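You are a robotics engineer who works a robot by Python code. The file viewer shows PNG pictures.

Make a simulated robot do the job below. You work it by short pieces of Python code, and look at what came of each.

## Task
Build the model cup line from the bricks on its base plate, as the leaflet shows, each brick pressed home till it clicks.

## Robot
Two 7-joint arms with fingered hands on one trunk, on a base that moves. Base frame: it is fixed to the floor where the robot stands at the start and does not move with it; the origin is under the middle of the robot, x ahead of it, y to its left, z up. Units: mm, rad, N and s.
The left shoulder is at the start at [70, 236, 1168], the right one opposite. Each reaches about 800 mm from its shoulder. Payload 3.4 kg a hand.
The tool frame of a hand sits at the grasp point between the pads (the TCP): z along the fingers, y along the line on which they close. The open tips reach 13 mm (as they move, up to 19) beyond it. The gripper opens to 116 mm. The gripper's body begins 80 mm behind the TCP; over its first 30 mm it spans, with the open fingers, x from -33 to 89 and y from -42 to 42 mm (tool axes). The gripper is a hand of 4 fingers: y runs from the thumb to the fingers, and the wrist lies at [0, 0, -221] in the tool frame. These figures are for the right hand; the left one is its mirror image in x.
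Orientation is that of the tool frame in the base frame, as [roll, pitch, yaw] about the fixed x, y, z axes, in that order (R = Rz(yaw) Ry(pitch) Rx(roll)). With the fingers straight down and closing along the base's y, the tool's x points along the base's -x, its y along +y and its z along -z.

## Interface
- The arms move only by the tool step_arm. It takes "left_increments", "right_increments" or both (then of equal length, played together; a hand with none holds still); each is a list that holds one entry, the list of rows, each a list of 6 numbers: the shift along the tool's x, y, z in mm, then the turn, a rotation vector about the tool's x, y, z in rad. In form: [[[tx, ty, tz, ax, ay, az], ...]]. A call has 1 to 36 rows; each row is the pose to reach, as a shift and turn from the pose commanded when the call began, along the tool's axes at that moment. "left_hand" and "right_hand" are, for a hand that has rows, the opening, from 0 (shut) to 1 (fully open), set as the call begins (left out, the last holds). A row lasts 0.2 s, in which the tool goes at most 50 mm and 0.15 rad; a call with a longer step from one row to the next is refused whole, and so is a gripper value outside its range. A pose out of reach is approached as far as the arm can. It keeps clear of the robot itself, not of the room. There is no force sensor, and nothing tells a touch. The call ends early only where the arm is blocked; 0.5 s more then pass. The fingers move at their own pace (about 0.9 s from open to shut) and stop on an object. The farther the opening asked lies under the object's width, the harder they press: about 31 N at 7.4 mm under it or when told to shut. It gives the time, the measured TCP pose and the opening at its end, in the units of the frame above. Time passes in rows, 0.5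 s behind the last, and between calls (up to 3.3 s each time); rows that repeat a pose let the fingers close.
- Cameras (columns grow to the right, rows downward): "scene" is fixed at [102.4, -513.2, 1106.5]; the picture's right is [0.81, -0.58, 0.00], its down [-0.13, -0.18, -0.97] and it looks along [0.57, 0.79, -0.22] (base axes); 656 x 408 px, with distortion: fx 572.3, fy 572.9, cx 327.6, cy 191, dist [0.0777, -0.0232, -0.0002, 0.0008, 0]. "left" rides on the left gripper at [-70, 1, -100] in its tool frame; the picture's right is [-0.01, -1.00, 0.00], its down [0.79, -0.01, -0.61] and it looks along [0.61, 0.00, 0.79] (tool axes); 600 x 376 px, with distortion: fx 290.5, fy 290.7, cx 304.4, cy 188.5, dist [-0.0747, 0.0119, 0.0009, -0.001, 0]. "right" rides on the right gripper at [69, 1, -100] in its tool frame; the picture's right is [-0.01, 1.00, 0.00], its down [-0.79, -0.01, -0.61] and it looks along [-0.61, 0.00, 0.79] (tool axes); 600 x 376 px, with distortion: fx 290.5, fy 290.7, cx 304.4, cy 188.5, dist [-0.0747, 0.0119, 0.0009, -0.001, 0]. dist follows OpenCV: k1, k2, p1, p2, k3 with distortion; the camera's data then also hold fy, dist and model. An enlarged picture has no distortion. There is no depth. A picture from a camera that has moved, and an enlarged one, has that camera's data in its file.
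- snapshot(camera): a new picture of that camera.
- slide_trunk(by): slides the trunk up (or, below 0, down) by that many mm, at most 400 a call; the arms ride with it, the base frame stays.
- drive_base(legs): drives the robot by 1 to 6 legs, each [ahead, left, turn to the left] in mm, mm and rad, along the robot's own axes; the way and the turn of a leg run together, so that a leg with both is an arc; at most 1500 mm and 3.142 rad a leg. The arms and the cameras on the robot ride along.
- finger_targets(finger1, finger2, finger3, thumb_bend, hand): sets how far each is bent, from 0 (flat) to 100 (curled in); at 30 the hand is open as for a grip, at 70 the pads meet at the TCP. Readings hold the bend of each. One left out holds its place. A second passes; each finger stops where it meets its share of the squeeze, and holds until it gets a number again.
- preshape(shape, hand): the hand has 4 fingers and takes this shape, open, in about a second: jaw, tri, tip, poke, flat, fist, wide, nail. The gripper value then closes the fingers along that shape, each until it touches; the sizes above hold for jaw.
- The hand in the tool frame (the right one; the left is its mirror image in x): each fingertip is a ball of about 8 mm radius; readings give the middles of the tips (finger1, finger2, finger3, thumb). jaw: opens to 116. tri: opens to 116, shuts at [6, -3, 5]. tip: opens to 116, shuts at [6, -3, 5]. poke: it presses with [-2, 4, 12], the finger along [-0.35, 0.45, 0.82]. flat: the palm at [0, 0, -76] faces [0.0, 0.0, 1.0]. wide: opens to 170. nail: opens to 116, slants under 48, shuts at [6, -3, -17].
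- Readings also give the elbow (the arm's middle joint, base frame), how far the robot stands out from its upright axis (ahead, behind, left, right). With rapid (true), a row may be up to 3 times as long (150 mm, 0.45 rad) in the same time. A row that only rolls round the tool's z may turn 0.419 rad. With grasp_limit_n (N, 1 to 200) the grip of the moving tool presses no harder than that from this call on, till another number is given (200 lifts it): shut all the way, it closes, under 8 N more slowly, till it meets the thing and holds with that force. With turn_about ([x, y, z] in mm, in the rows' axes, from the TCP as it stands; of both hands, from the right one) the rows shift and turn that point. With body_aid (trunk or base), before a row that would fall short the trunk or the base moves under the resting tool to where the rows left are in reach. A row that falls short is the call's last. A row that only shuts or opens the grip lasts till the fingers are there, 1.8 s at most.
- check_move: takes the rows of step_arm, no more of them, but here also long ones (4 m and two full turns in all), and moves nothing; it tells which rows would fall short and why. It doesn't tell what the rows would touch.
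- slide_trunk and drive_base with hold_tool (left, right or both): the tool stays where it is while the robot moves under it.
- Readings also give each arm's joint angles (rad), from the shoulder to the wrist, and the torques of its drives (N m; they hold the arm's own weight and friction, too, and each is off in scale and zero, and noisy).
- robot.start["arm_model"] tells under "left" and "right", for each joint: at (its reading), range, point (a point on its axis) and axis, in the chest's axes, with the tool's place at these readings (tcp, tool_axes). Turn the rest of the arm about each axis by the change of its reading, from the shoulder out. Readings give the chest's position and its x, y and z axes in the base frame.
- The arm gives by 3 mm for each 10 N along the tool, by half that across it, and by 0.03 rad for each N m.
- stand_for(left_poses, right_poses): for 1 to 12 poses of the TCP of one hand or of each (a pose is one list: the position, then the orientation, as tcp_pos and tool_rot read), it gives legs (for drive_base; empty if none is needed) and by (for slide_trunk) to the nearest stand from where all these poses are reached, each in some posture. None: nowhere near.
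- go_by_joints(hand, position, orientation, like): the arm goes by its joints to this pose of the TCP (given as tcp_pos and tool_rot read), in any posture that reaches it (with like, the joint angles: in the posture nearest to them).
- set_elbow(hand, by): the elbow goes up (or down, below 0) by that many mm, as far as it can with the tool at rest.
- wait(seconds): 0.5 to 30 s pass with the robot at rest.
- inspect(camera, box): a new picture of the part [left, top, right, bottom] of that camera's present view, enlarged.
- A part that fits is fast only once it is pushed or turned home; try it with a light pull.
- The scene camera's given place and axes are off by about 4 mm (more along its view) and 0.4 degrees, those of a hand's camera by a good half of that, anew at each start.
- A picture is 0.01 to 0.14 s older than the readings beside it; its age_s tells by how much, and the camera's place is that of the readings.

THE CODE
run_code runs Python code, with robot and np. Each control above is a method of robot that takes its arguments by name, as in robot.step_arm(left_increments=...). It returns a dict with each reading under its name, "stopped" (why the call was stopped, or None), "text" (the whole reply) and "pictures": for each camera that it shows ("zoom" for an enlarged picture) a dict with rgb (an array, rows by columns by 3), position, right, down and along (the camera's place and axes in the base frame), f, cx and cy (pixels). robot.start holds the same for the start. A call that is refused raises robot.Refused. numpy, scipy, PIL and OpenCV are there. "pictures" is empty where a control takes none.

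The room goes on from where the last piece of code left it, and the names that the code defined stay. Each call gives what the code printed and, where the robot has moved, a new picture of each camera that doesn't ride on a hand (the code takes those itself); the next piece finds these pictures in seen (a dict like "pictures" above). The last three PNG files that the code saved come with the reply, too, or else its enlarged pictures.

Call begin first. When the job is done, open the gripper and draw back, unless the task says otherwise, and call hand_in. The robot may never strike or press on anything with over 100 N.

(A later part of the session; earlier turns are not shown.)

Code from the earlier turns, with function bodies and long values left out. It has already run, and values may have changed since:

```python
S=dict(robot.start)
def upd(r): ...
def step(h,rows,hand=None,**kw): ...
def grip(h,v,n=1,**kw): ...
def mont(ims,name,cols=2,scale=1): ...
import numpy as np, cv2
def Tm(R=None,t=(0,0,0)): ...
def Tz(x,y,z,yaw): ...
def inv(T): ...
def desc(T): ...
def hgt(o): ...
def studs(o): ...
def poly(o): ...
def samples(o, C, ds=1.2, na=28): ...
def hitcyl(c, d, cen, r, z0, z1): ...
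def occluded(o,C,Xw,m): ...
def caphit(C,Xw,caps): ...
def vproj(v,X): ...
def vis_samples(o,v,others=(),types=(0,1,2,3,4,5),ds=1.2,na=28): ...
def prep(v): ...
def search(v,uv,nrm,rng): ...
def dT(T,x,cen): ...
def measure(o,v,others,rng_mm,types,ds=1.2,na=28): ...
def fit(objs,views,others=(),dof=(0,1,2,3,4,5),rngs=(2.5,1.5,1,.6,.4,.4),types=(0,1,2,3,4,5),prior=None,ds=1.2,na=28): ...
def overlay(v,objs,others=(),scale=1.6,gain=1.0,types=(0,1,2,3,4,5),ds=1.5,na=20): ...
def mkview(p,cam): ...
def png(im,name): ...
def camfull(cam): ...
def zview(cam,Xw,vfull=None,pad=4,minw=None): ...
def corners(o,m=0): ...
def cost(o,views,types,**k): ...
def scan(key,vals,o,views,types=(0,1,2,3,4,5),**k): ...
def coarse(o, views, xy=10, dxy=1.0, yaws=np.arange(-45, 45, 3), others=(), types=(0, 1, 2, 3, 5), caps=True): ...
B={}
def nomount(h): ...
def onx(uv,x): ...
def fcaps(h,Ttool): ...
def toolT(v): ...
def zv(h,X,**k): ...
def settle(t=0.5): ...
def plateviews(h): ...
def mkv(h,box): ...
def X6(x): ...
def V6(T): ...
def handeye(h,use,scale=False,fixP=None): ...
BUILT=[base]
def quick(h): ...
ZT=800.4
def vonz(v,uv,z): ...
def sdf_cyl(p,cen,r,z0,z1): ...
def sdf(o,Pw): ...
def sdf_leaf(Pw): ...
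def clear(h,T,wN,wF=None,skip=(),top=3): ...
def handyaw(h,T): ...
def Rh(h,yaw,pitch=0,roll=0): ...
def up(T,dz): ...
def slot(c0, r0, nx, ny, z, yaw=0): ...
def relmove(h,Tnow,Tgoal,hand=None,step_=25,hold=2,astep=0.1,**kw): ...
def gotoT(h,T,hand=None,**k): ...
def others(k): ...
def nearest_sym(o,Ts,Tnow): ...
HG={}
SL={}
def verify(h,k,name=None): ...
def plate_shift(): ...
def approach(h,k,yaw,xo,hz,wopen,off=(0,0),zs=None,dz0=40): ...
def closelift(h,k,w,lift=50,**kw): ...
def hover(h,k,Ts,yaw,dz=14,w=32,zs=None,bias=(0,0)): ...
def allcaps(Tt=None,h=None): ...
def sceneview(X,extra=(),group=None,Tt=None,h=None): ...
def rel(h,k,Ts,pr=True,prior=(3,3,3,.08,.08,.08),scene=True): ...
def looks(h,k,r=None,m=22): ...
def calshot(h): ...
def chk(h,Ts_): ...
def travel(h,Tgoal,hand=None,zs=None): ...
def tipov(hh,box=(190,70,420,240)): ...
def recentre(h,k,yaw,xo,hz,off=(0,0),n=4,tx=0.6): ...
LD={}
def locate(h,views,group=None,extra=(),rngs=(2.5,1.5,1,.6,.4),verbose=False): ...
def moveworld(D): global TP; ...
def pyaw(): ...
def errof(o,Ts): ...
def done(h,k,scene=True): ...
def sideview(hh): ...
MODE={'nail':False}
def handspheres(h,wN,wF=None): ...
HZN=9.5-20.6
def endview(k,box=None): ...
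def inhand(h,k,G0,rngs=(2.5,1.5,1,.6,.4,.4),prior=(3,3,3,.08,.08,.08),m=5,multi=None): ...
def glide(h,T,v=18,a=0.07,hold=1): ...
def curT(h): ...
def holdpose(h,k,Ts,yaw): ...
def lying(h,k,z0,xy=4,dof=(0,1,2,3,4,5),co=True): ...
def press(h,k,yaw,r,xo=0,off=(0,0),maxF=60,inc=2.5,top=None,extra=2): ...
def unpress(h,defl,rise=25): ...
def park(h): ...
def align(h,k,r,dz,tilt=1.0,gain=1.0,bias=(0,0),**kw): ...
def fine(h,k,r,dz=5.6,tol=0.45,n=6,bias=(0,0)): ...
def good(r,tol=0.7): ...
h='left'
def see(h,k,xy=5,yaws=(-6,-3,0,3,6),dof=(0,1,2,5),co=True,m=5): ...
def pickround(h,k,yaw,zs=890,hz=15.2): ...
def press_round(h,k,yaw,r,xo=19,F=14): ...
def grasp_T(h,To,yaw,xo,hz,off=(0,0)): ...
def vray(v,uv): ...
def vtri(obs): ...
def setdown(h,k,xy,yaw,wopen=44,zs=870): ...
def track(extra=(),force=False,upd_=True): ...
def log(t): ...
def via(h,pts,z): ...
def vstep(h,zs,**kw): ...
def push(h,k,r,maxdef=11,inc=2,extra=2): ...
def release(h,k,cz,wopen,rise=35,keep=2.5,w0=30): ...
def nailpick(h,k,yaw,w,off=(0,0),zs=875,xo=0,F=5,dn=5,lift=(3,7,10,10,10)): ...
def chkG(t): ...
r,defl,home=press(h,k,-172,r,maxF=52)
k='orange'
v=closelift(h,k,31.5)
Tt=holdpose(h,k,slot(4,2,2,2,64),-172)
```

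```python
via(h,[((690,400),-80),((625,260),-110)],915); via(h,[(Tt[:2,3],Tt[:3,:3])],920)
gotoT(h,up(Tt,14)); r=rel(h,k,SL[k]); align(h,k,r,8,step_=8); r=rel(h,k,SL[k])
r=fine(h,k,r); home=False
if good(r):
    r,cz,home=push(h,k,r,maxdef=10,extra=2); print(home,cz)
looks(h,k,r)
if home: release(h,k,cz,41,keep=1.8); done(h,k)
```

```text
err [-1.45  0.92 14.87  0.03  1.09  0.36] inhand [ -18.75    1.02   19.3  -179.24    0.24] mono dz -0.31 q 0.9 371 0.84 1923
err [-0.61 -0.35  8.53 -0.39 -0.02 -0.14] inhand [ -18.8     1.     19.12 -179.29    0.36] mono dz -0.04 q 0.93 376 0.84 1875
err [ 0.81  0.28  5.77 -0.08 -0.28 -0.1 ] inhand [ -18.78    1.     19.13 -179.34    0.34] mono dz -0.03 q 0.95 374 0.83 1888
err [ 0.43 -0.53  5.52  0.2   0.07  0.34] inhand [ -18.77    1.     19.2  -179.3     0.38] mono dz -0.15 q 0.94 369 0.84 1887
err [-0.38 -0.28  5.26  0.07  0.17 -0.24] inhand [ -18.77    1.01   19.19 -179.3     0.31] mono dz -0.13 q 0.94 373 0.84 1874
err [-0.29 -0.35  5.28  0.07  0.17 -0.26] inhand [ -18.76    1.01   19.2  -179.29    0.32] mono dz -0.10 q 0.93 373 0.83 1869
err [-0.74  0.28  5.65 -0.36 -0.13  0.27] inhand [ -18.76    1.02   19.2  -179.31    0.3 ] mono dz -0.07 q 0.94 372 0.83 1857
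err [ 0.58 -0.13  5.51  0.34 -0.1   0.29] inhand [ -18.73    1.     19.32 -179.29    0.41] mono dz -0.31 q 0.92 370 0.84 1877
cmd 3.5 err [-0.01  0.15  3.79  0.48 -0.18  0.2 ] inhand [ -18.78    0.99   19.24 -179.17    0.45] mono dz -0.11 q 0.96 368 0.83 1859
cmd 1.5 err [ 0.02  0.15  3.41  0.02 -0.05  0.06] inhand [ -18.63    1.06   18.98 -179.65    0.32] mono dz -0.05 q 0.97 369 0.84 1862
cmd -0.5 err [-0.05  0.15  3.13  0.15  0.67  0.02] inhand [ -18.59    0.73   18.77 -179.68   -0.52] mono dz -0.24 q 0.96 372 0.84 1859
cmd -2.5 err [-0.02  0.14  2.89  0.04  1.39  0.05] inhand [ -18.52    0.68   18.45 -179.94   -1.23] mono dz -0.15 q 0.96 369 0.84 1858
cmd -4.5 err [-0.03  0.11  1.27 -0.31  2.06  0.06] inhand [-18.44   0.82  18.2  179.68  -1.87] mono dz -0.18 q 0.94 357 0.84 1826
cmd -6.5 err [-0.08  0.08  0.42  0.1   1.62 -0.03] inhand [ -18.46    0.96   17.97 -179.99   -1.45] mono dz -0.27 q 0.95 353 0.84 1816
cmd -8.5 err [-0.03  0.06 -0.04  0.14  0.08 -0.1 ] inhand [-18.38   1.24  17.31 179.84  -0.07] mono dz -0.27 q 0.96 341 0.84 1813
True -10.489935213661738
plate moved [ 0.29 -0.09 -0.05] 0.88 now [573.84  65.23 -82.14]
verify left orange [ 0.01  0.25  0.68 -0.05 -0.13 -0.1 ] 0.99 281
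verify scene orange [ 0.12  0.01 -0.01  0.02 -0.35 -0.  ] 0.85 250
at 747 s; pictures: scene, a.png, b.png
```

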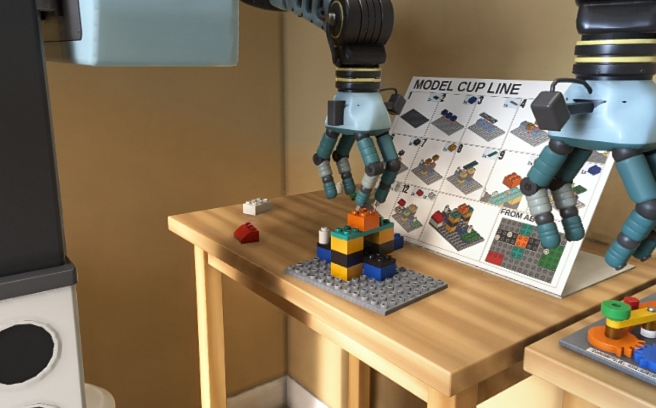

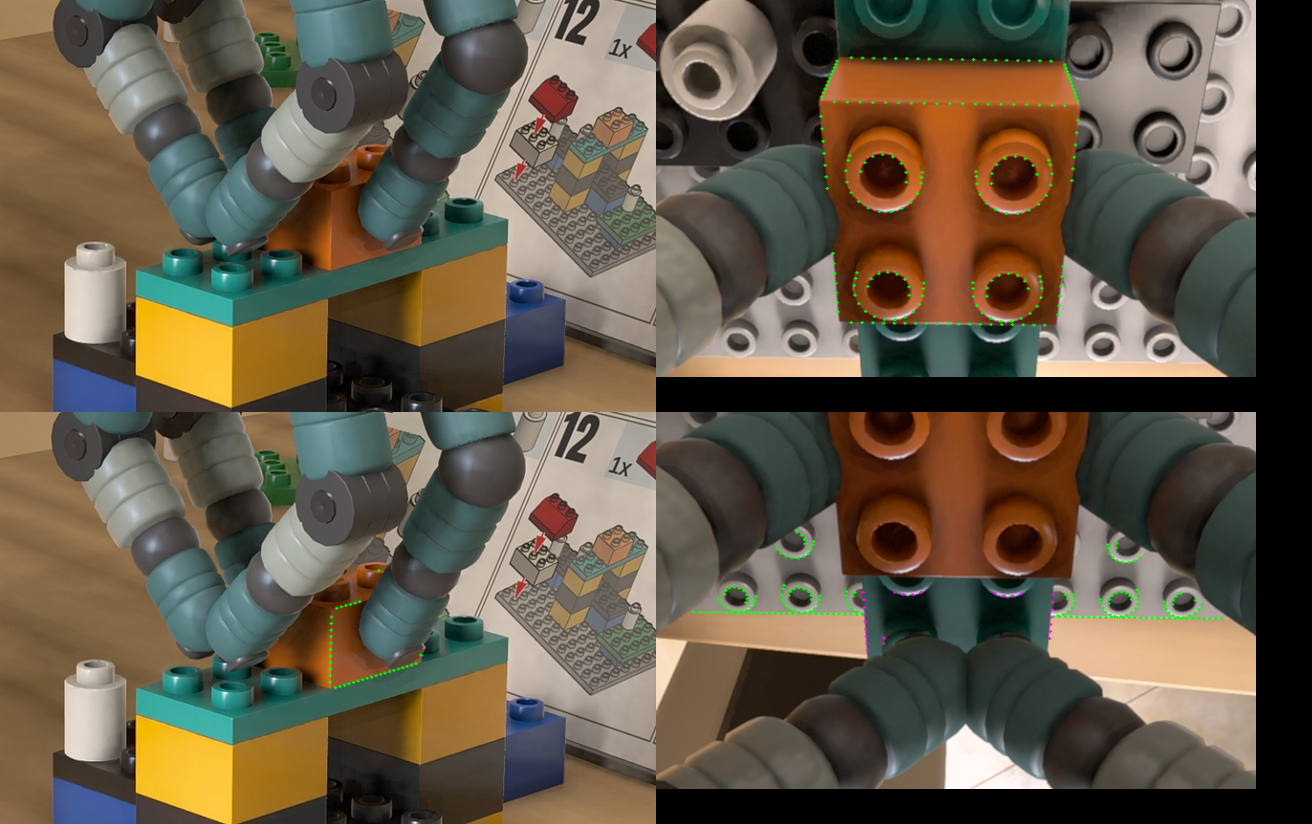

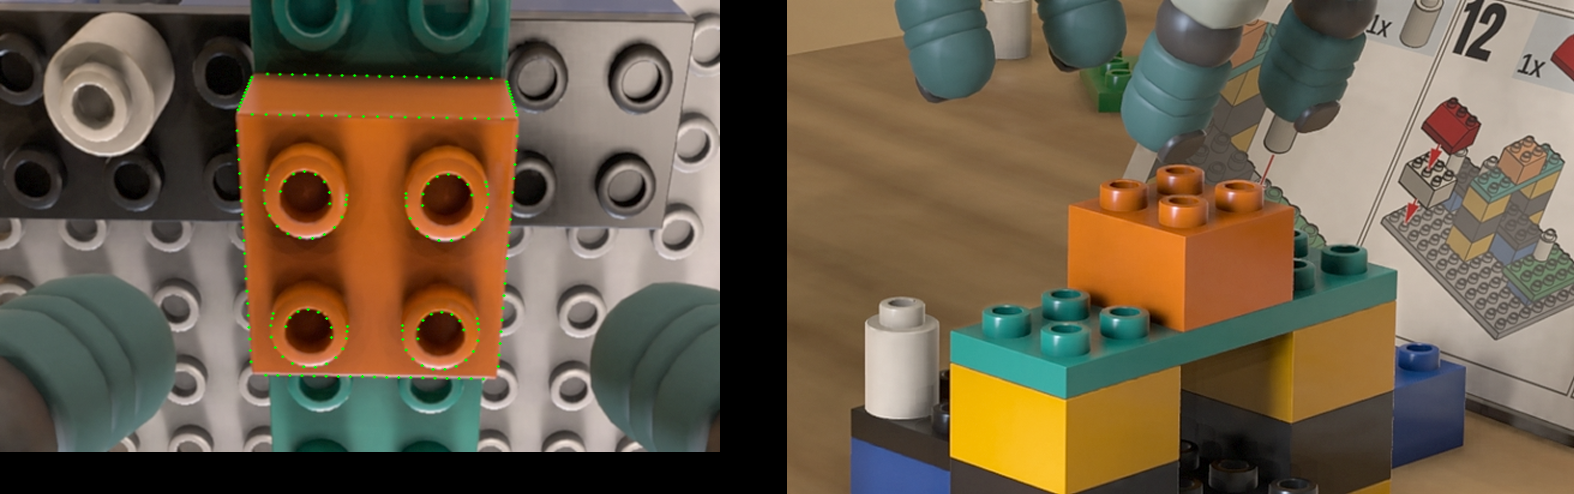

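```python
via(h,[((620,260),-110),((620,420),-60)],935)
h='right';k='blueB'
for yw,xo in((7,-19),(97,19),(-83,-19),(-83,19)):
    Tg=grasp_T(h,B[k]['T'],yw,xo,15.2); print(yw,xo,clear(h,Tg,44,skip=[k],top=4),clear(h,up(Tg,40),44,skip=[k]))
Tt=grasp_T(h,slot(9,3,2,2,0),98,-19,15.2); print(clear(h,Tt,44,skip=[k],top=4))
Tg=grasp_T(h,B[k]['T'],7,-19,15.2); print(chk(h,[Tm(Rh(h,7),[640,-100,940]),up(Tg,120),Tg]))
```

```text
7 -19 [('table', 7.0), ('yelD', 18.9), ('teal', 19.0), ('blkA', 21.0)] [('teal', 22.5), ('yelD', 23.2), ('blkA', 26.3)]
97 19 [('leaf', 0.0), ('table', 7.0), ('yelD', 27.9), ('teal', 28.6)] [('leaf', 19.6), ('teal', 35.5), ('yelD', 37.8)]
-83 -19 [('leaf', 0.0), ('table', 7.0), ('yelD', 27.9), ('teal', 28.6)] [('leaf', 19.6), ('teal', 35.5), ('yelD', 37.8)]
-83 19 [('leaf', -2.4), ('yelD', 6.6), ('table', 7.0), ('teal', 7.9)] [('leaf', 17.1), ('teal', 18.5), ('yelD', 21.8)]
[('base', 4.0), ('table', 13.4), ('blkpl', 23.4), ('blueD', 23.8)]
every row is in reach
at 753 s; pictures: scene
```

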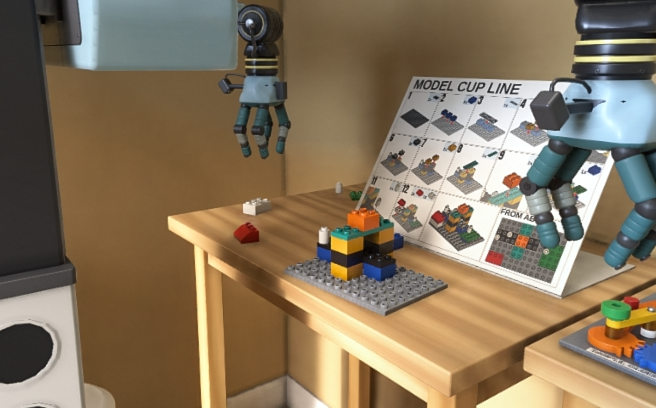

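```python
grip(h,44/116,grasp_limit_n=200)
via(h,[((640,-100),7)],935)
v=approach(h,k,7,-19,15.4,44,zs=932)
v=closelift(h,k,31.5); png(overlay(v,B[k],gain=1.3),'c.png')
Tt=holdpose(h,k,slot(9,3,2,2,0),98); print(handyaw(h,Tt),clear(h,Tt,30,skip=[k]),Tt[:3,3])
via(h,[((670,-20),20),(Tt[:2,3],Tt[:3,:3])],935)
gotoT(h,up(Tt,40),hold=0); gotoT(h,up(Tt,14)); r=rel(h,k,SL[k]); print(S['right_joint angles']); align(h,k,r,8,step_=8); r=rel(h,k,SL[k])
r=fine(h,k,r); looks(h,k,r)
```

```text
yaw 7 clear [('table', 7.2), ('yelD', 18.9), ('teal', 19.0)]
seen [696.94 148.67 801.25   0.     0.     6.91] 0.87 239
 grasp err [ 0.75  0.14 -0.47  0.13  0.22  0.05] 0.93
 grasp err [-0.01 -0.14  0.37 -0.26 -0.11  0.1 ] 0.94
closed [ -18.79   -0.21   19.91 -179.58    0.28 -179.97] 0.87 [67.0, 60.0, 60.0, 64.0]
lifted [ -19.72    0.2    21.7   179.96   -0.48 -179.81] 0.91
98.04424544979831 [('base', 4.9), ('table', 15.0), ('blkpl', 24.2)] [585.59 -17.85 828.33]
err [-1.46 -2.24 16.29 -1.04  0.75  0.45] inhand [ -19.13    0.11   20.44 -179.14    0.13] mono dz 0.21 q 0.88 353 0.77 1169
[0.96, 0.951, -1.576, 2.192, 0.988, -1.374, -1.984]
err [ 0.39  0.61  8.02  0.59 -0.18 -0.14] inhand [ -19.31   -0.01   20.76 -179.51    0.01] mono dz -0.10 q 0.86 345 0.78 1116
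err [-0.5   0.4   5.36 -0.14 -0.09 -0.16] inhand [ -19.3    -0.02   20.71 -179.47    0.06] mono dz -0.41 q 0.87 349 0.77 1096
err [1.21 0.11 5.17 0.52 0.1  0.18] inhand [ -19.17   -0.18   20.62 -179.84   -0.05] mono dz -0.35 q 0.85 349 0.79 1085
err [ 0.15  0.14  5.66 -0.24 -0.11 -0.22] inhand [ -19.34   -0.03   20.74 -179.51    0.08] mono dz -0.55 q 0.84 349 0.76 1093
at 778 s; pictures: scene, c.png, a.png
```

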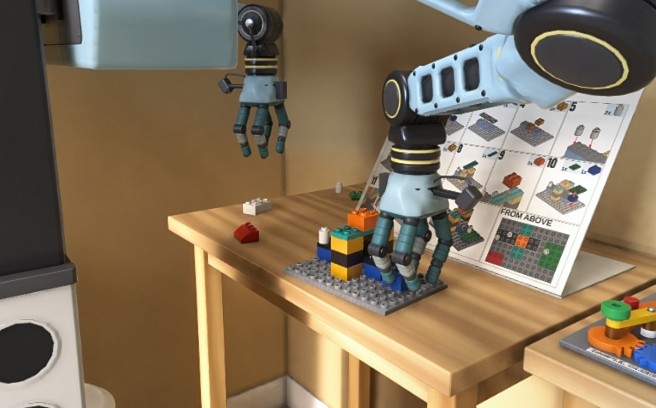

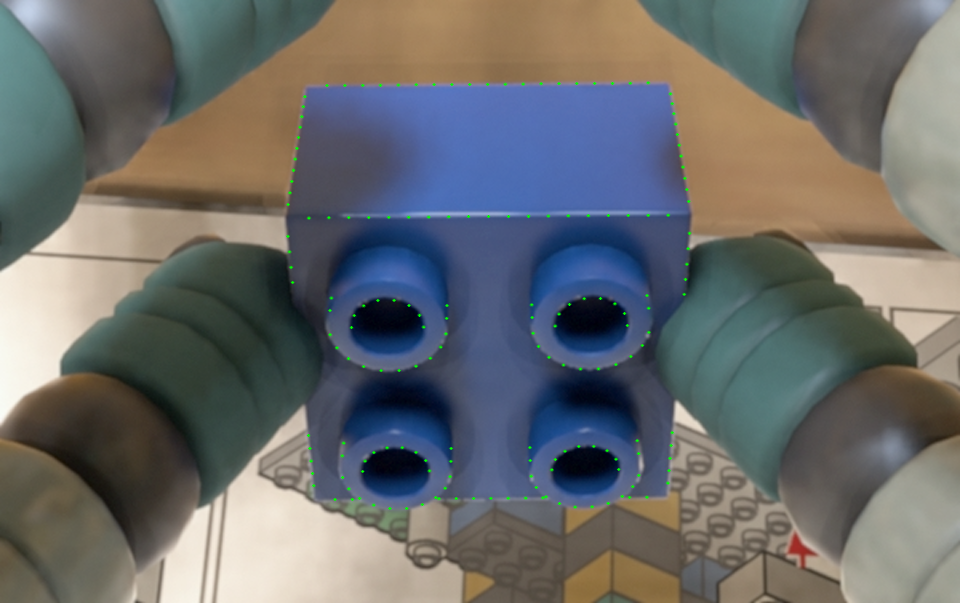

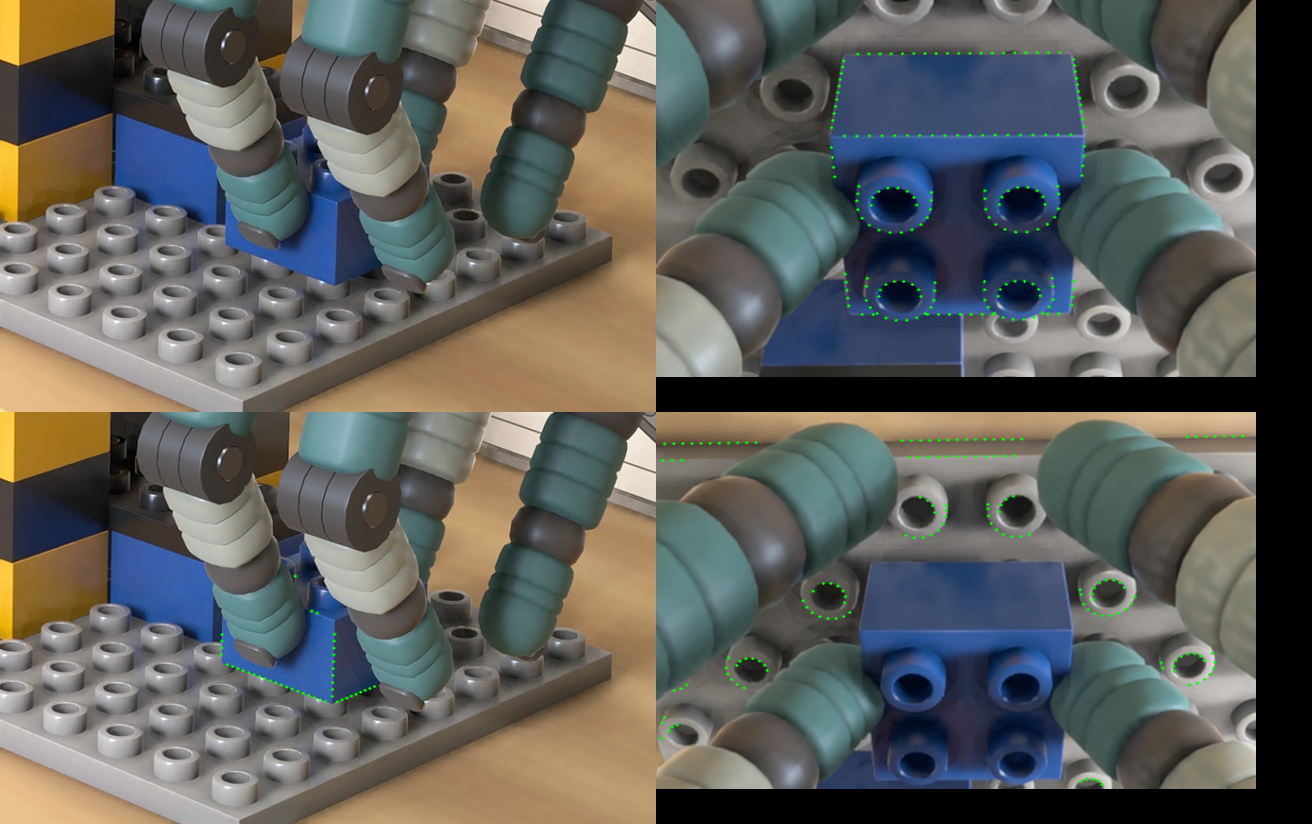

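```python
home=False
if good(r):
    r,cz,home=push(h,k,r,maxdef=10,extra=2); print(home,cz)
looks(h,k,r)
if home: release(h,k,cz,42,keep=1.8); done(h,k)
```

```text
cmd 3.7 err [ 0.09 -0.21  4.41  0.04 -0.18 -0.33] inhand [ -19.33   -0.16   20.74 -179.78    0.07] mono dz -0.51 q 0.86 350 0.78 1052
cmd 1.7 err [ 0.06  0.28  3.26  0.5  -1.05 -0.27] inhand [-19.08  -0.4   20.55 179.77  -0.92] mono dz -0.21 q 0.86 348 0.78 1028
cmd -0.3 err [ 0.03  0.3   3.18  0.67 -0.7  -0.31] inhand [-19.18  -0.48  20.44 179.67  -0.59] mono dz -0.24 q 0.89 349 0.79 1022
cmd -2.3 err [ 0.12  0.23  2.55  0.53 -2.43 -0.3 ] inhand [-18.55  -0.23  20.08 179.81  -2.45] mono dz -0.29 q 0.86 337 0.78 1012
cmd -4.3 err [ 0.16  0.25  0.48  0.47 -1.05 -0.38] inhand [-18.85  -0.19  19.95 179.77  -1.07] mono dz -0.41 q 0.91 323 0.79 992
cmd -6.3 err [ 0.07  0.29  0.17  0.58  0.08 -0.37] inhand [-19.17  -0.22  19.7  179.76  -0.07] mono dz -0.23 q 0.91 319 0.78 985
True -8.336287250528017
plate moved [-1.77  0.34  0.23] 0.87 now [573.94  67.04 -81.92]
verify right blueB [-0.1   0.32 -0.21  0.29 -0.04 -0.24] 0.89 277
verify scene blueB [ 0.05  0.01  0.01  0.02 -0.16  0.  ] 0.92 241
at 787 s; pictures: scene, a.png, b.png
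```

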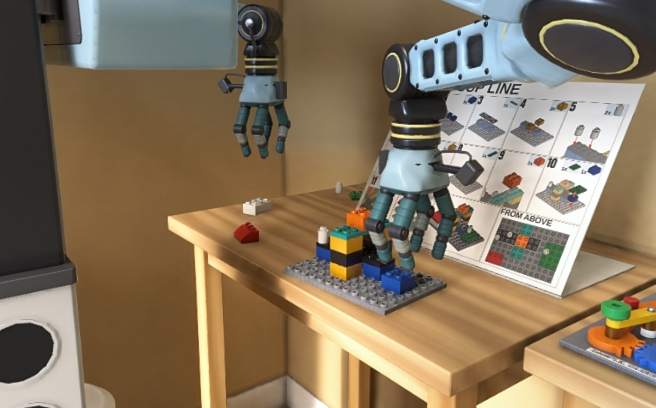

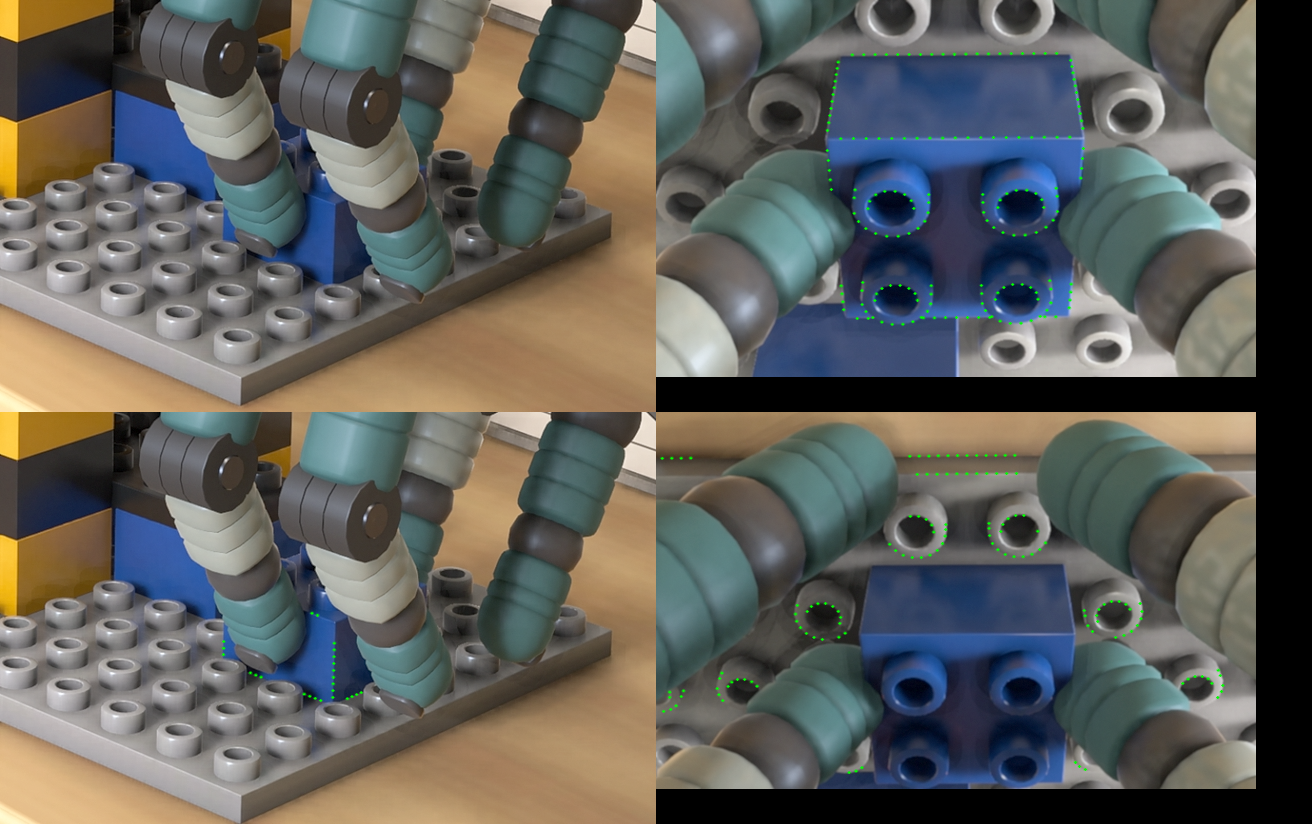

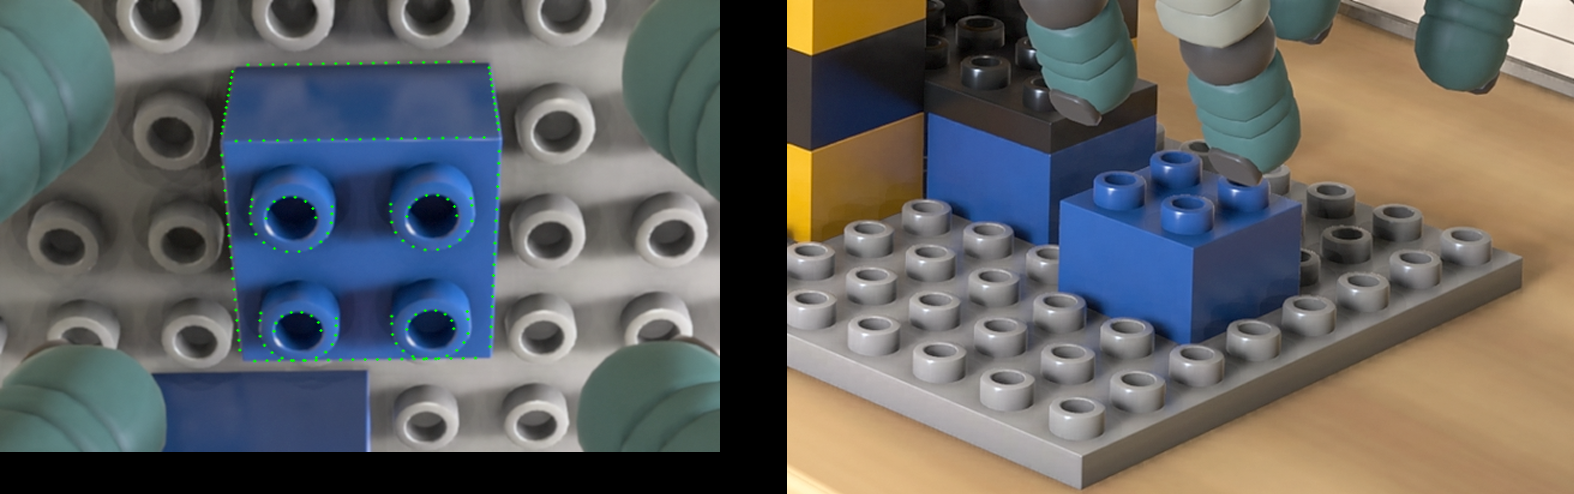

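```python
via(h,[((600,-150),40),((560,-260),0)],945)
h='left';k='green'
Tg=grasp_T(h,B[k]['T'],-121,0,9.0); print(handyaw(h,Tg),clear(h,Tg,76,skip=[k]),clear(h,up(Tg,40),76,skip=[k]))
print(chk(h,[up(Tg,60),Tg]))
Tr=grasp_T(h,Tz(*B['r3']['T'][:3,3],-40),-40,19,15); print(chk(h,[up(Tr,60),Tr]))
Tt=grasp_T(h,slot(9,2,3,4,19.2),-82,0,9.0); print(clear(h,Tt,76,skip=[k],top=5)); print(chk(h,[up(Tt,100),Tt])); print(S['robot x, y, heading'],S['chest position'])
```

```text
-120.64240100198974 [('table', 0.8), ('r3', 17.9), ('leaf', 92.0)] [('r3', 31.5), ('table', 40.8), ('leaf', 92.0)]
left hand would fall short: row 2 (row 2: the arm is stretched; short by 14.0 mm and 0.0 rad; the last pose is in reach with the trunk moved by -50.0 mm; with body_aid the robot looks for a place from which the rows are in reach)
left hand would fall short: row 2 (row 2: the arm is stretched; short by 28.0 mm and 0.0 rad; the last pose is in reach with the trunk moved by -50.0 mm; with body_aid the robot looks for a place from which the rows are in reach)
[('base', 15.9), ('blkpl', 17.6), ('blueD', 19.0), ('blueB', 23.5), ('table', 26.4)]
every row is in reach
[260.3, 146.0, -0.001] [264.4, 144.6, 1241.4]
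at 793 s; pictures: scene
```

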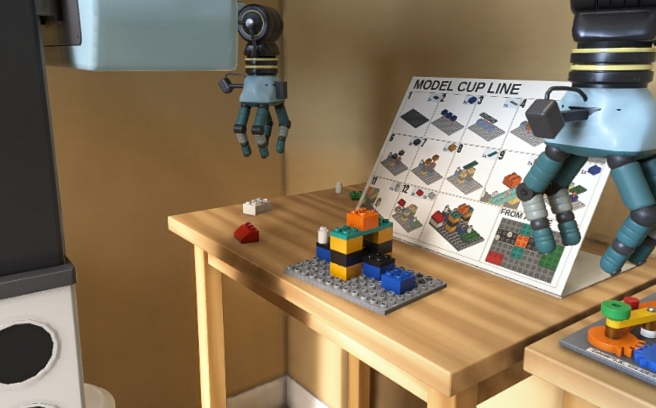

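```python
r=upd(robot.drive_base(legs=[[70,0,0]])); settle(1); LD.clear(); print(S['robot x, y, heading'],S['left_tcp_pos'],S['right_tcp_pos'])
print(chk(h,[up(Tg,60),Tg])); print(chk(h,[up(Tr,60),Tr])); print(chk(h,[Tm(Rh(h,-100),[640,250,930]),up(Tt,100),Tt]))
via(h,[((800,440),-121)],900)
v=approach(h,k,-121,0,9.8,74,zs=870,off=(0,0))
grip(h,70/116); step(h,[[0,0,2.4,0,0,0]]*3)
v,f=see(h,k,xy=2,yaws=(-1,0,1)); HG[k]=inv(toolT(v))@B[k]['T']; print('down',desc(HG[k]),S['left_fingertips'])
png(overlay(zv(h,corners(B[k],16)),B[k],gain=1.3),'a.png'); png(overlay(zv('scene',corners(B[k],0)),[],gain=1.3),'b.png')
```

```text
[332.1, 147.1, -0.003] [689.5, 421.2, 934.8] [629.5, -259.9, 944.2]
every row is in reach
every row is in reach
every row is in reach
yaw -121 clear [('table', 1.6), ('r3', 18.0), ('leaf', 92.0)]
seen [878.19 436.65 801.29   0.     0.    59.26] 0.65 500
 grasp err [ 1.   -0.72  0.9  -0.18 -0.23  0.05] 0.91
 grasp err [-0.2  -0.52  0.65 -0.08 -0.14  0.  ] 0.9
down [  -0.2    -0.4    13.14 -179.77    0.12 -178.89] [[-17.9, 42.6, 4.6], [18.5, 42.3, 4.2], [19.7, -43.1, 5.8], [-17.7, -42.7, 5.2]]
at 805 s; pictures: scene, a.png, b.png
```

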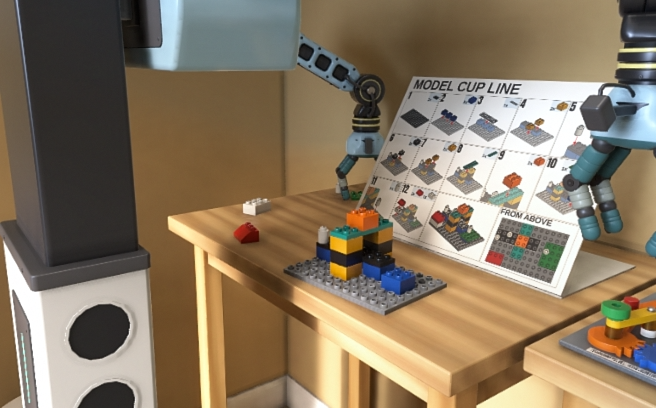

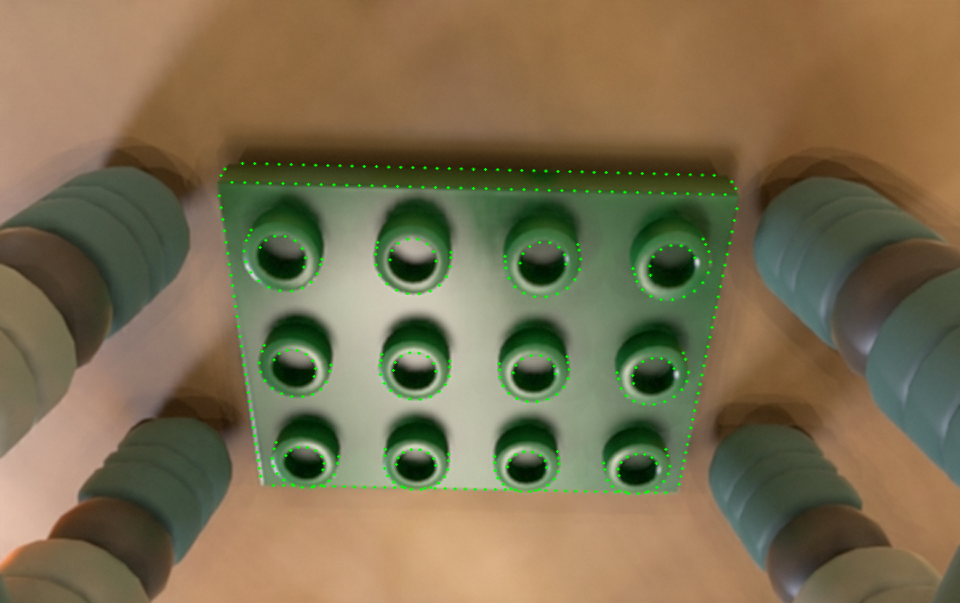

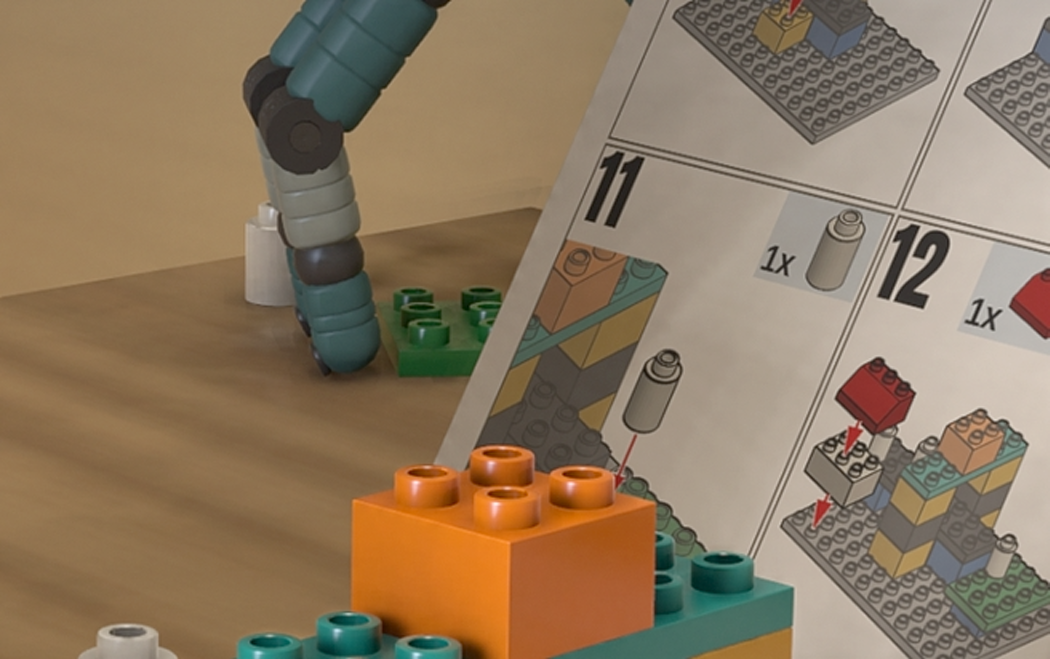

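```python
step(h,[[0,0,1.5,0,0,0]]*2); v,f=see(h,k,xy=2,yaws=(-1,0,1)); print('down',desc(inv(toolT(v))@B[k]['T']))
grip(h,50/116,n=3,grasp_limit_n=14); v,f=see(h,k,xy=2,yaws=(-1,0,1)); HG[k]=inv(toolT(v))@B[k]['T']; print('shut',desc(HG[k]),S[h+'_gripper_width'],S[h+'_fingertips'])
ims=[overlay(zv('scene',corners(B[k],0)),[],gain=1.3,scale=1.1)]
vstep(h,[3,6,9,9,9]); v=chkG('lifted'); print(S[h+'_fingertips'],desc(B[k]['T'])); ims+=[overlay(zv('scene',corners(B[k],0)),[],gain=1.3,scale=1.1),overlay(v,B[k],gain=1.3,scale=1.2)]
settle(3); chkG('later'); mont(ims,'a.png')
```

```text
down [  -0.49   -0.38   13.06 -179.8     0.06 -178.91]
shut [  -0.79    0.1    16.24 -179.92    0.08 -179.81] 53.0 [[-18.4, 35.5, 5.7], [19.0, 34.4, 4.1], [18.9, -34.7, 3.8], [-18.9, -35.2, 3.8]]
lifted [  -0.99    0.52   18.65 -178.78    1.77 -179.33] 0.67 40.4 [333.1, 143.3, 1242.0]
[[-19.1, 26.3, 4.2], [18.9, 25.9, 4.2], [19.0, -26.6, 4.3], [-19.1, -26.9, 3.3]] [877.05 433.67 803.55   1.1   -1.77  58.67]
later [ -0.54  -0.64  21.55 179.35   6.42 179.81] 0.61 45.0 [333.1, 143.4, 1242.0]
at 812 s; pictures: scene, a.png
```

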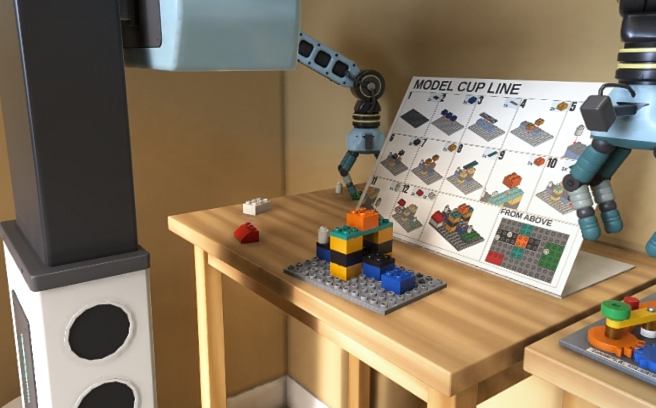

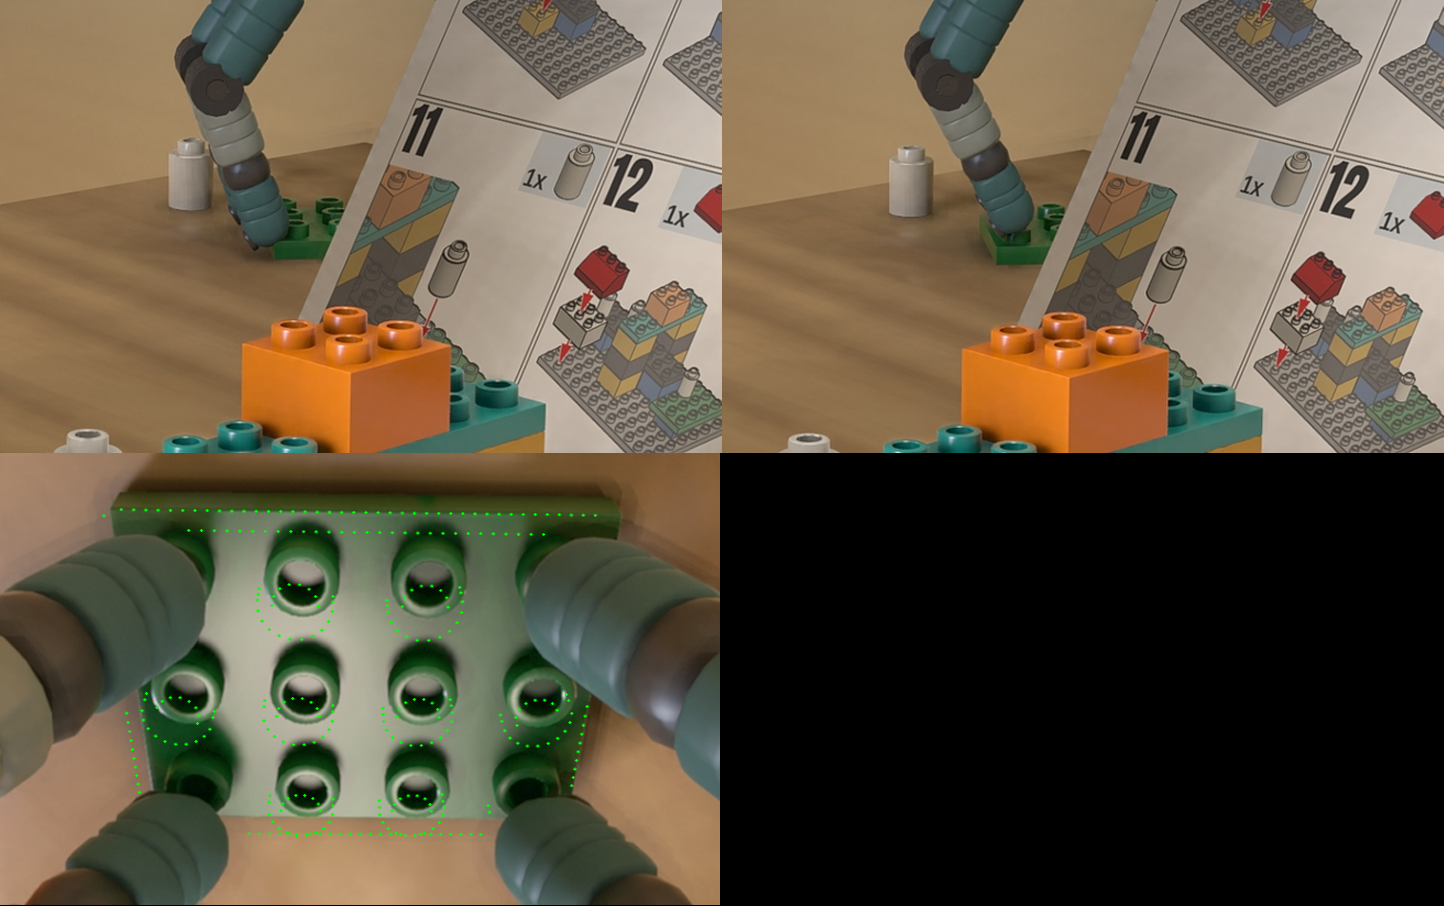

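```python
vstep(h,[10,25,45,60,60]); B[k]['T']=Tz(877.5,435,ZT,59.3); grip(h,60/116,grasp_limit_n=14); v,f=see(h,k,xy=6); print(desc(B[k]['T']),f['inl'])
upd(robot.preshape(shape='nail',hand=h)); MODE['nail']=True
for w in(60,56,53):
    grip(h,w/116,n=2); print(w,S['left_gripper_width'],S['left_fingertips'])
HZG=9.4-15   # ball centre 9.4 over the table with the tips at z=-10.4
Tg=grasp_T(h,B[k]['T'],-31,0,HZG); print(clear(h,up(Tg,-5),60,skip=[k],top=4)); travel(h,up(Tg,40),zs=860)
v,f=see(h,k,xy=6); print(desc(B[k]['T']),f['inl']); relmove(h,toolT(v),up(grasp_T(h,B[k]['T'],-31,0,HZG),14)); v,f=see(h,k,xy=3)
relmove(h,toolT(v),up(grasp_T(h,B[k]['T'],-31,0,HZG),6),step_=6); v=recentre(h,k,-31,0,HZG+6,tx=1.5)
png(overlay(zv(h,corners(B[k],12)),B[k],gain=1.3),'a.png')
```

```text
[877.93 435.35 800.54   0.     0.    59.01] 0.88
60 60.7 [[-18.8, 23.9, -7.4], [18.9, 23.9, -7.0], [19.2, -24.3, -6.5], [-18.7, -28.9, -5.6]]
56 56.0 [[-19.1, 34.2, -9.0], [18.7, 34.1, -8.6], [18.6, -33.8, -9.1], [-19.9, -34.7, -8.9]]
53 53.5 [[-19.1, 31.9, -10.0], [18.6, 30.5, -10.3], [19.2, -31.8, -10.0], [-18.9, -32.1, -10.5]]
[('table', 2.1), ('r3', 15.0), ('leaf', 91.7), ('white', 154.9)]
[878.17 434.68 800.42   0.     0.    59.06] 0.9
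 grasp err [-0.61 -0.5   0.04  0.08 -0.    0.02] 0.9
at 824 s; pictures: scene, a.png
```

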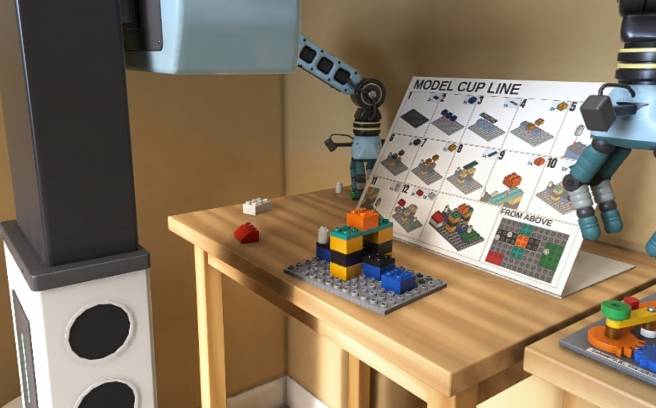

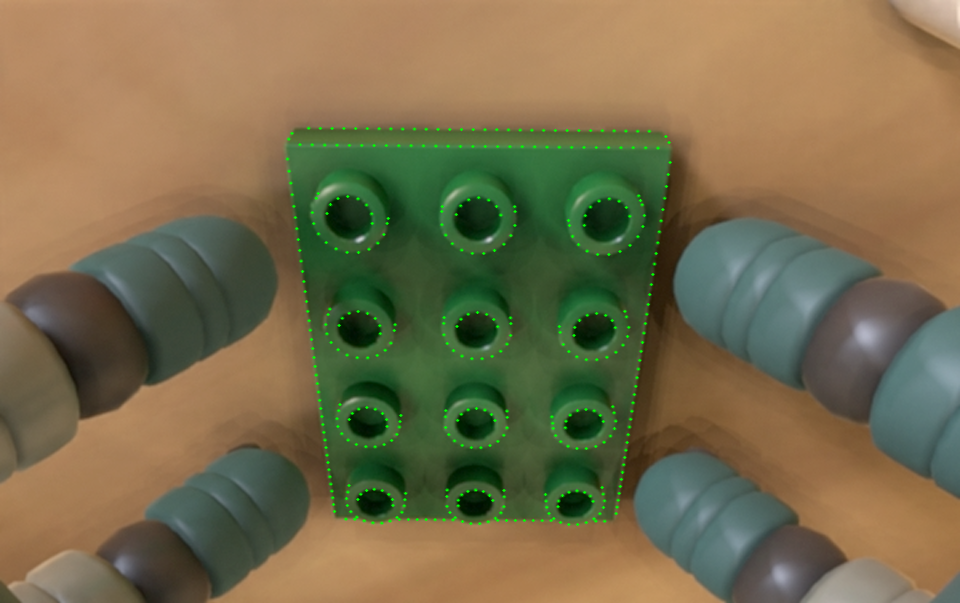

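```python
print(desc(curT('left')), HZG, HZN, MODE)
for k_ in ['green','white','red','r3']:
    print(k_, {a:(b if a!='T' else desc(b)) for a,b in B[k_].items() if a in ('T','nx','ny','h','kind','col')})
print(BUILT)
```

```text
[879.6  434.6  805.2  179.85   0.11 -30.77] -5.6 -11.100000000000001 {'nail': True}
green {'kind': 'plate', 'nx': 3, 'ny': 4, 'T': array([879.2 , 436.04, 799.67,   0.  ,   0.  ,  59.  ])}
white {'kind': 'brick', 'nx': 3, 'ny': 2, 'T': array([627.33, 467.6 , 800.4 ,   0.  ,   0.  ,  20.1 ])}
red {'kind': 'slope', 'nx': 3, 'ny': 2, 'T': array([ 527.33,  323.65,  800.4 ,    0.  ,    0.  , -101.75])}
r3 {'kind': 'round', 'nx': 1, 'ny': 1, 'T': array([862. , 507. , 800.4,   0. ,   0. ,   0. ])}
[{'kind': 'plate', 'nx': 12, 'ny': 8, 'T': array([[  0.14,   0.99,   0.  , 573.94],
       [ -0.99,   0.14,   0.  ,  67.04],
       [  0.  ,   0.  ,   1.  , 800.4 ],
       [  0.  ,   0.  ,   0.  ,   1.  ]])}, {'kind': 'brick', 'nx': 2, 'ny': 2, 'T': array([[  0.99,  -0.14,   0.  , 592.03],
       [  0.14,   0.99,   0.  ,  53.44],
       [  0.  ,   0.  ,   1.  , 806.8 ],
       [  0.  ,   0.  ,   0.  ,   1.  ]]), 'm': 0.3}, {'kind': 'brick', 'nx': 2, 'ny': 2, 'T': array([[  0.14,   0.99,   0.  , 585.28],
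       [ -0.99,   0.14,   0.  , 100.97],
       [  0.  ,   0.  ,   1.  , 806.8 ],
       [  0.  ,   0.  ,   0.  ,   1.  ]]), 'm': 0.3}, {'kind': 'brick', 'nx': 2, 'ny': 2, 'T': array([[  0.14,   0.99,   0.  , 578.53],
       [ -0.99,   0.14,   0.  , 148.49],
       [  0.  ,   0.  ,   1.  , 806.8 ],
       [  0.  ,   0.  ,   0.  ,   1.  ]]), 'm': 0.3}, {'kind': 'plate', 'nx': 8, 'ny': 2, 'T': array([[  0.14,   0.99,   0.  , 585.28],
       [ -0.99,   0.14,   0.  , 100.97],
       [  0.  ,   0.  ,   1.  , 826.  ],
       [  0.  ,   0.  ,   0.  ,   1.  ]]), 'm': 0.3}, {'kind': 'brick', 'nx': 2, 'ny': 2, 'T': array([[ -0.14,  -0.99,   0.  , 619.21],
       [  0.99,  -0.14,   0.  ,  89.62],
       [  0.  ,   0.  ,   1.  , 806.8 ],
       [  0.  ,   0.  ,   0.  ,   1.  ]]), 'm': 0.3}, {'kind': 'brick', 'nx': 2, 'ny': 2, 'T': array([[  0.99,  -0.14,   0.  , 555.85],
       [  0.14,   0.99,   0.  ,  80.63],
       [  0.  ,   0.  ,   1.  , 806.8 ],
       [  0.  ,   0.  ,   0.  ,   1.  ]]), 'm': 0.3}, {'kind': 'round', 'nx': 1, 'ny': 1, 'T': array([[  0.14,   0.99,   0.  , 589.83],
       [ -0.99,   0.14,   0.  , 125.85],
       [  0.  ,   0.  ,   1.  , 832.4 ],
       [  0.  ,   0.  ,   0.  ,   1.  ]]), 'm': 0.3}, {'kind': 'round', 'nx': 1, 'ny': 1, 'T': array([[  0.14,   0.99,   0.  , 569.49],
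       [ -0.99,   0.14,   0.  , 155.29],
       [  0.  ,   0.  ,   1.  , 832.4 ],
       [  0.  ,   0.  ,   0.  ,   1.  ]]), 'm': 0.3}, {'kind': 'brick', 'nx': 2, 'ny': 2, 'T': array([[ -0.99,   0.14,   0.  , 619.21],
       [ -0.14,  -0.99,   0.  ,  89.62],
       [  0.  ,   0.  ,   1.  , 826.  ],
       [  0.  ,   0.  ,   0.  ,   1.  ]]), 'm': 0.3}, {'kind': 'brick', 'nx': 2, 'ny': 2, 'T': array([[  0.14,   0.99,   0.  , 555.85],
       [ -0.99,   0.14,   0.  ,  80.63],
       [  0.  ,   0.  ,   1.  , 826.  ],
       [  0.  ,   0.  ,   0.  ,   1.  ]]), 'm': 0.3}, {'kind': 'brick', 'nx': 2, 'ny': 2, 'T': array([[  0.14,   0.99,   0.  , 555.85],
       [ -0.99,   0.14,   0.  ,  80.63],
       [  0.  ,   0.  ,   1.  , 845.2 ],
       [  0.  ,   0.  ,   0.  ,   1.  ]]), 'm': 0.3}, {'kind': 'brick', 'nx': 2, 'ny': 2, 'T': array([[  0.14,   0.99,   0.  , 619.21],
       [ -0.99,   0.14,   0.  ,  89.62],
       [  0.  ,   0.  ,   1.  , 845.2 ],
       [  0.  ,   0.  ,   0.  ,   1.  ]]), 'm': 0.3}, {'kind': 'plate', 'nx': 6, 'ny': 2, 'T': array([[  0.99,  -0.14,   0.  , 587.53],
       [  0.14,   0.99,   0.  ,  85.13],
       [  0.  ,   0.  ,   1.  , 864.4 ],
       [  0.  ,   0.  ,   0.  ,   1.  ]]), 'm': 0.3}, {'kind': 'brick', 'nx': 2, 'ny': 2, 'T': array([[  0.14,   0.99,   0.  , 587.53],
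       [ -0.99,   0.14,   0.  ,  85.13],
       [  0.  ,   0.  ,   1.  , 870.8 ],
       [  0.  ,   0.  ,   0.  ,   1.  ]]), 'm': 0.3}, {'kind': 'brick', 'nx': 2, 'ny': 2, 'T': array([[ -0.14,  -0.99,   0.  , 582.94],
       [  0.99,  -0.14,   0.  ,   3.67],
       [  0.  ,   0.  ,   1.  , 806.8 ],
       [  0.  ,   0.  ,   0.  ,   1.  ]]), 'm': 0.3}]
at 824 s; pictures: none, as the robot has not moved
```

```python
v=camfull('left'); print(type(v), v.keys() if isinstance(v,dict) else '')
s=robot.snapshot(camera='scene'); l=robot.snapshot(camera='left')
from PIL import Image
Image.fromarray(s['pictures']['scene']['rgb']).resize((1312,816)).save('a.png')
Image.fromarray(l['pictures']['left']['rgb']).resize((1200,752)).save('b.png')
print(l['text'][:1500])
```

```text
<class 'dict'> dict_keys(['im', 'Trep', 'T', 'cam', 'f', 'c', 'D'])
taken
at 824 s; pictures: a.png, b.png
```

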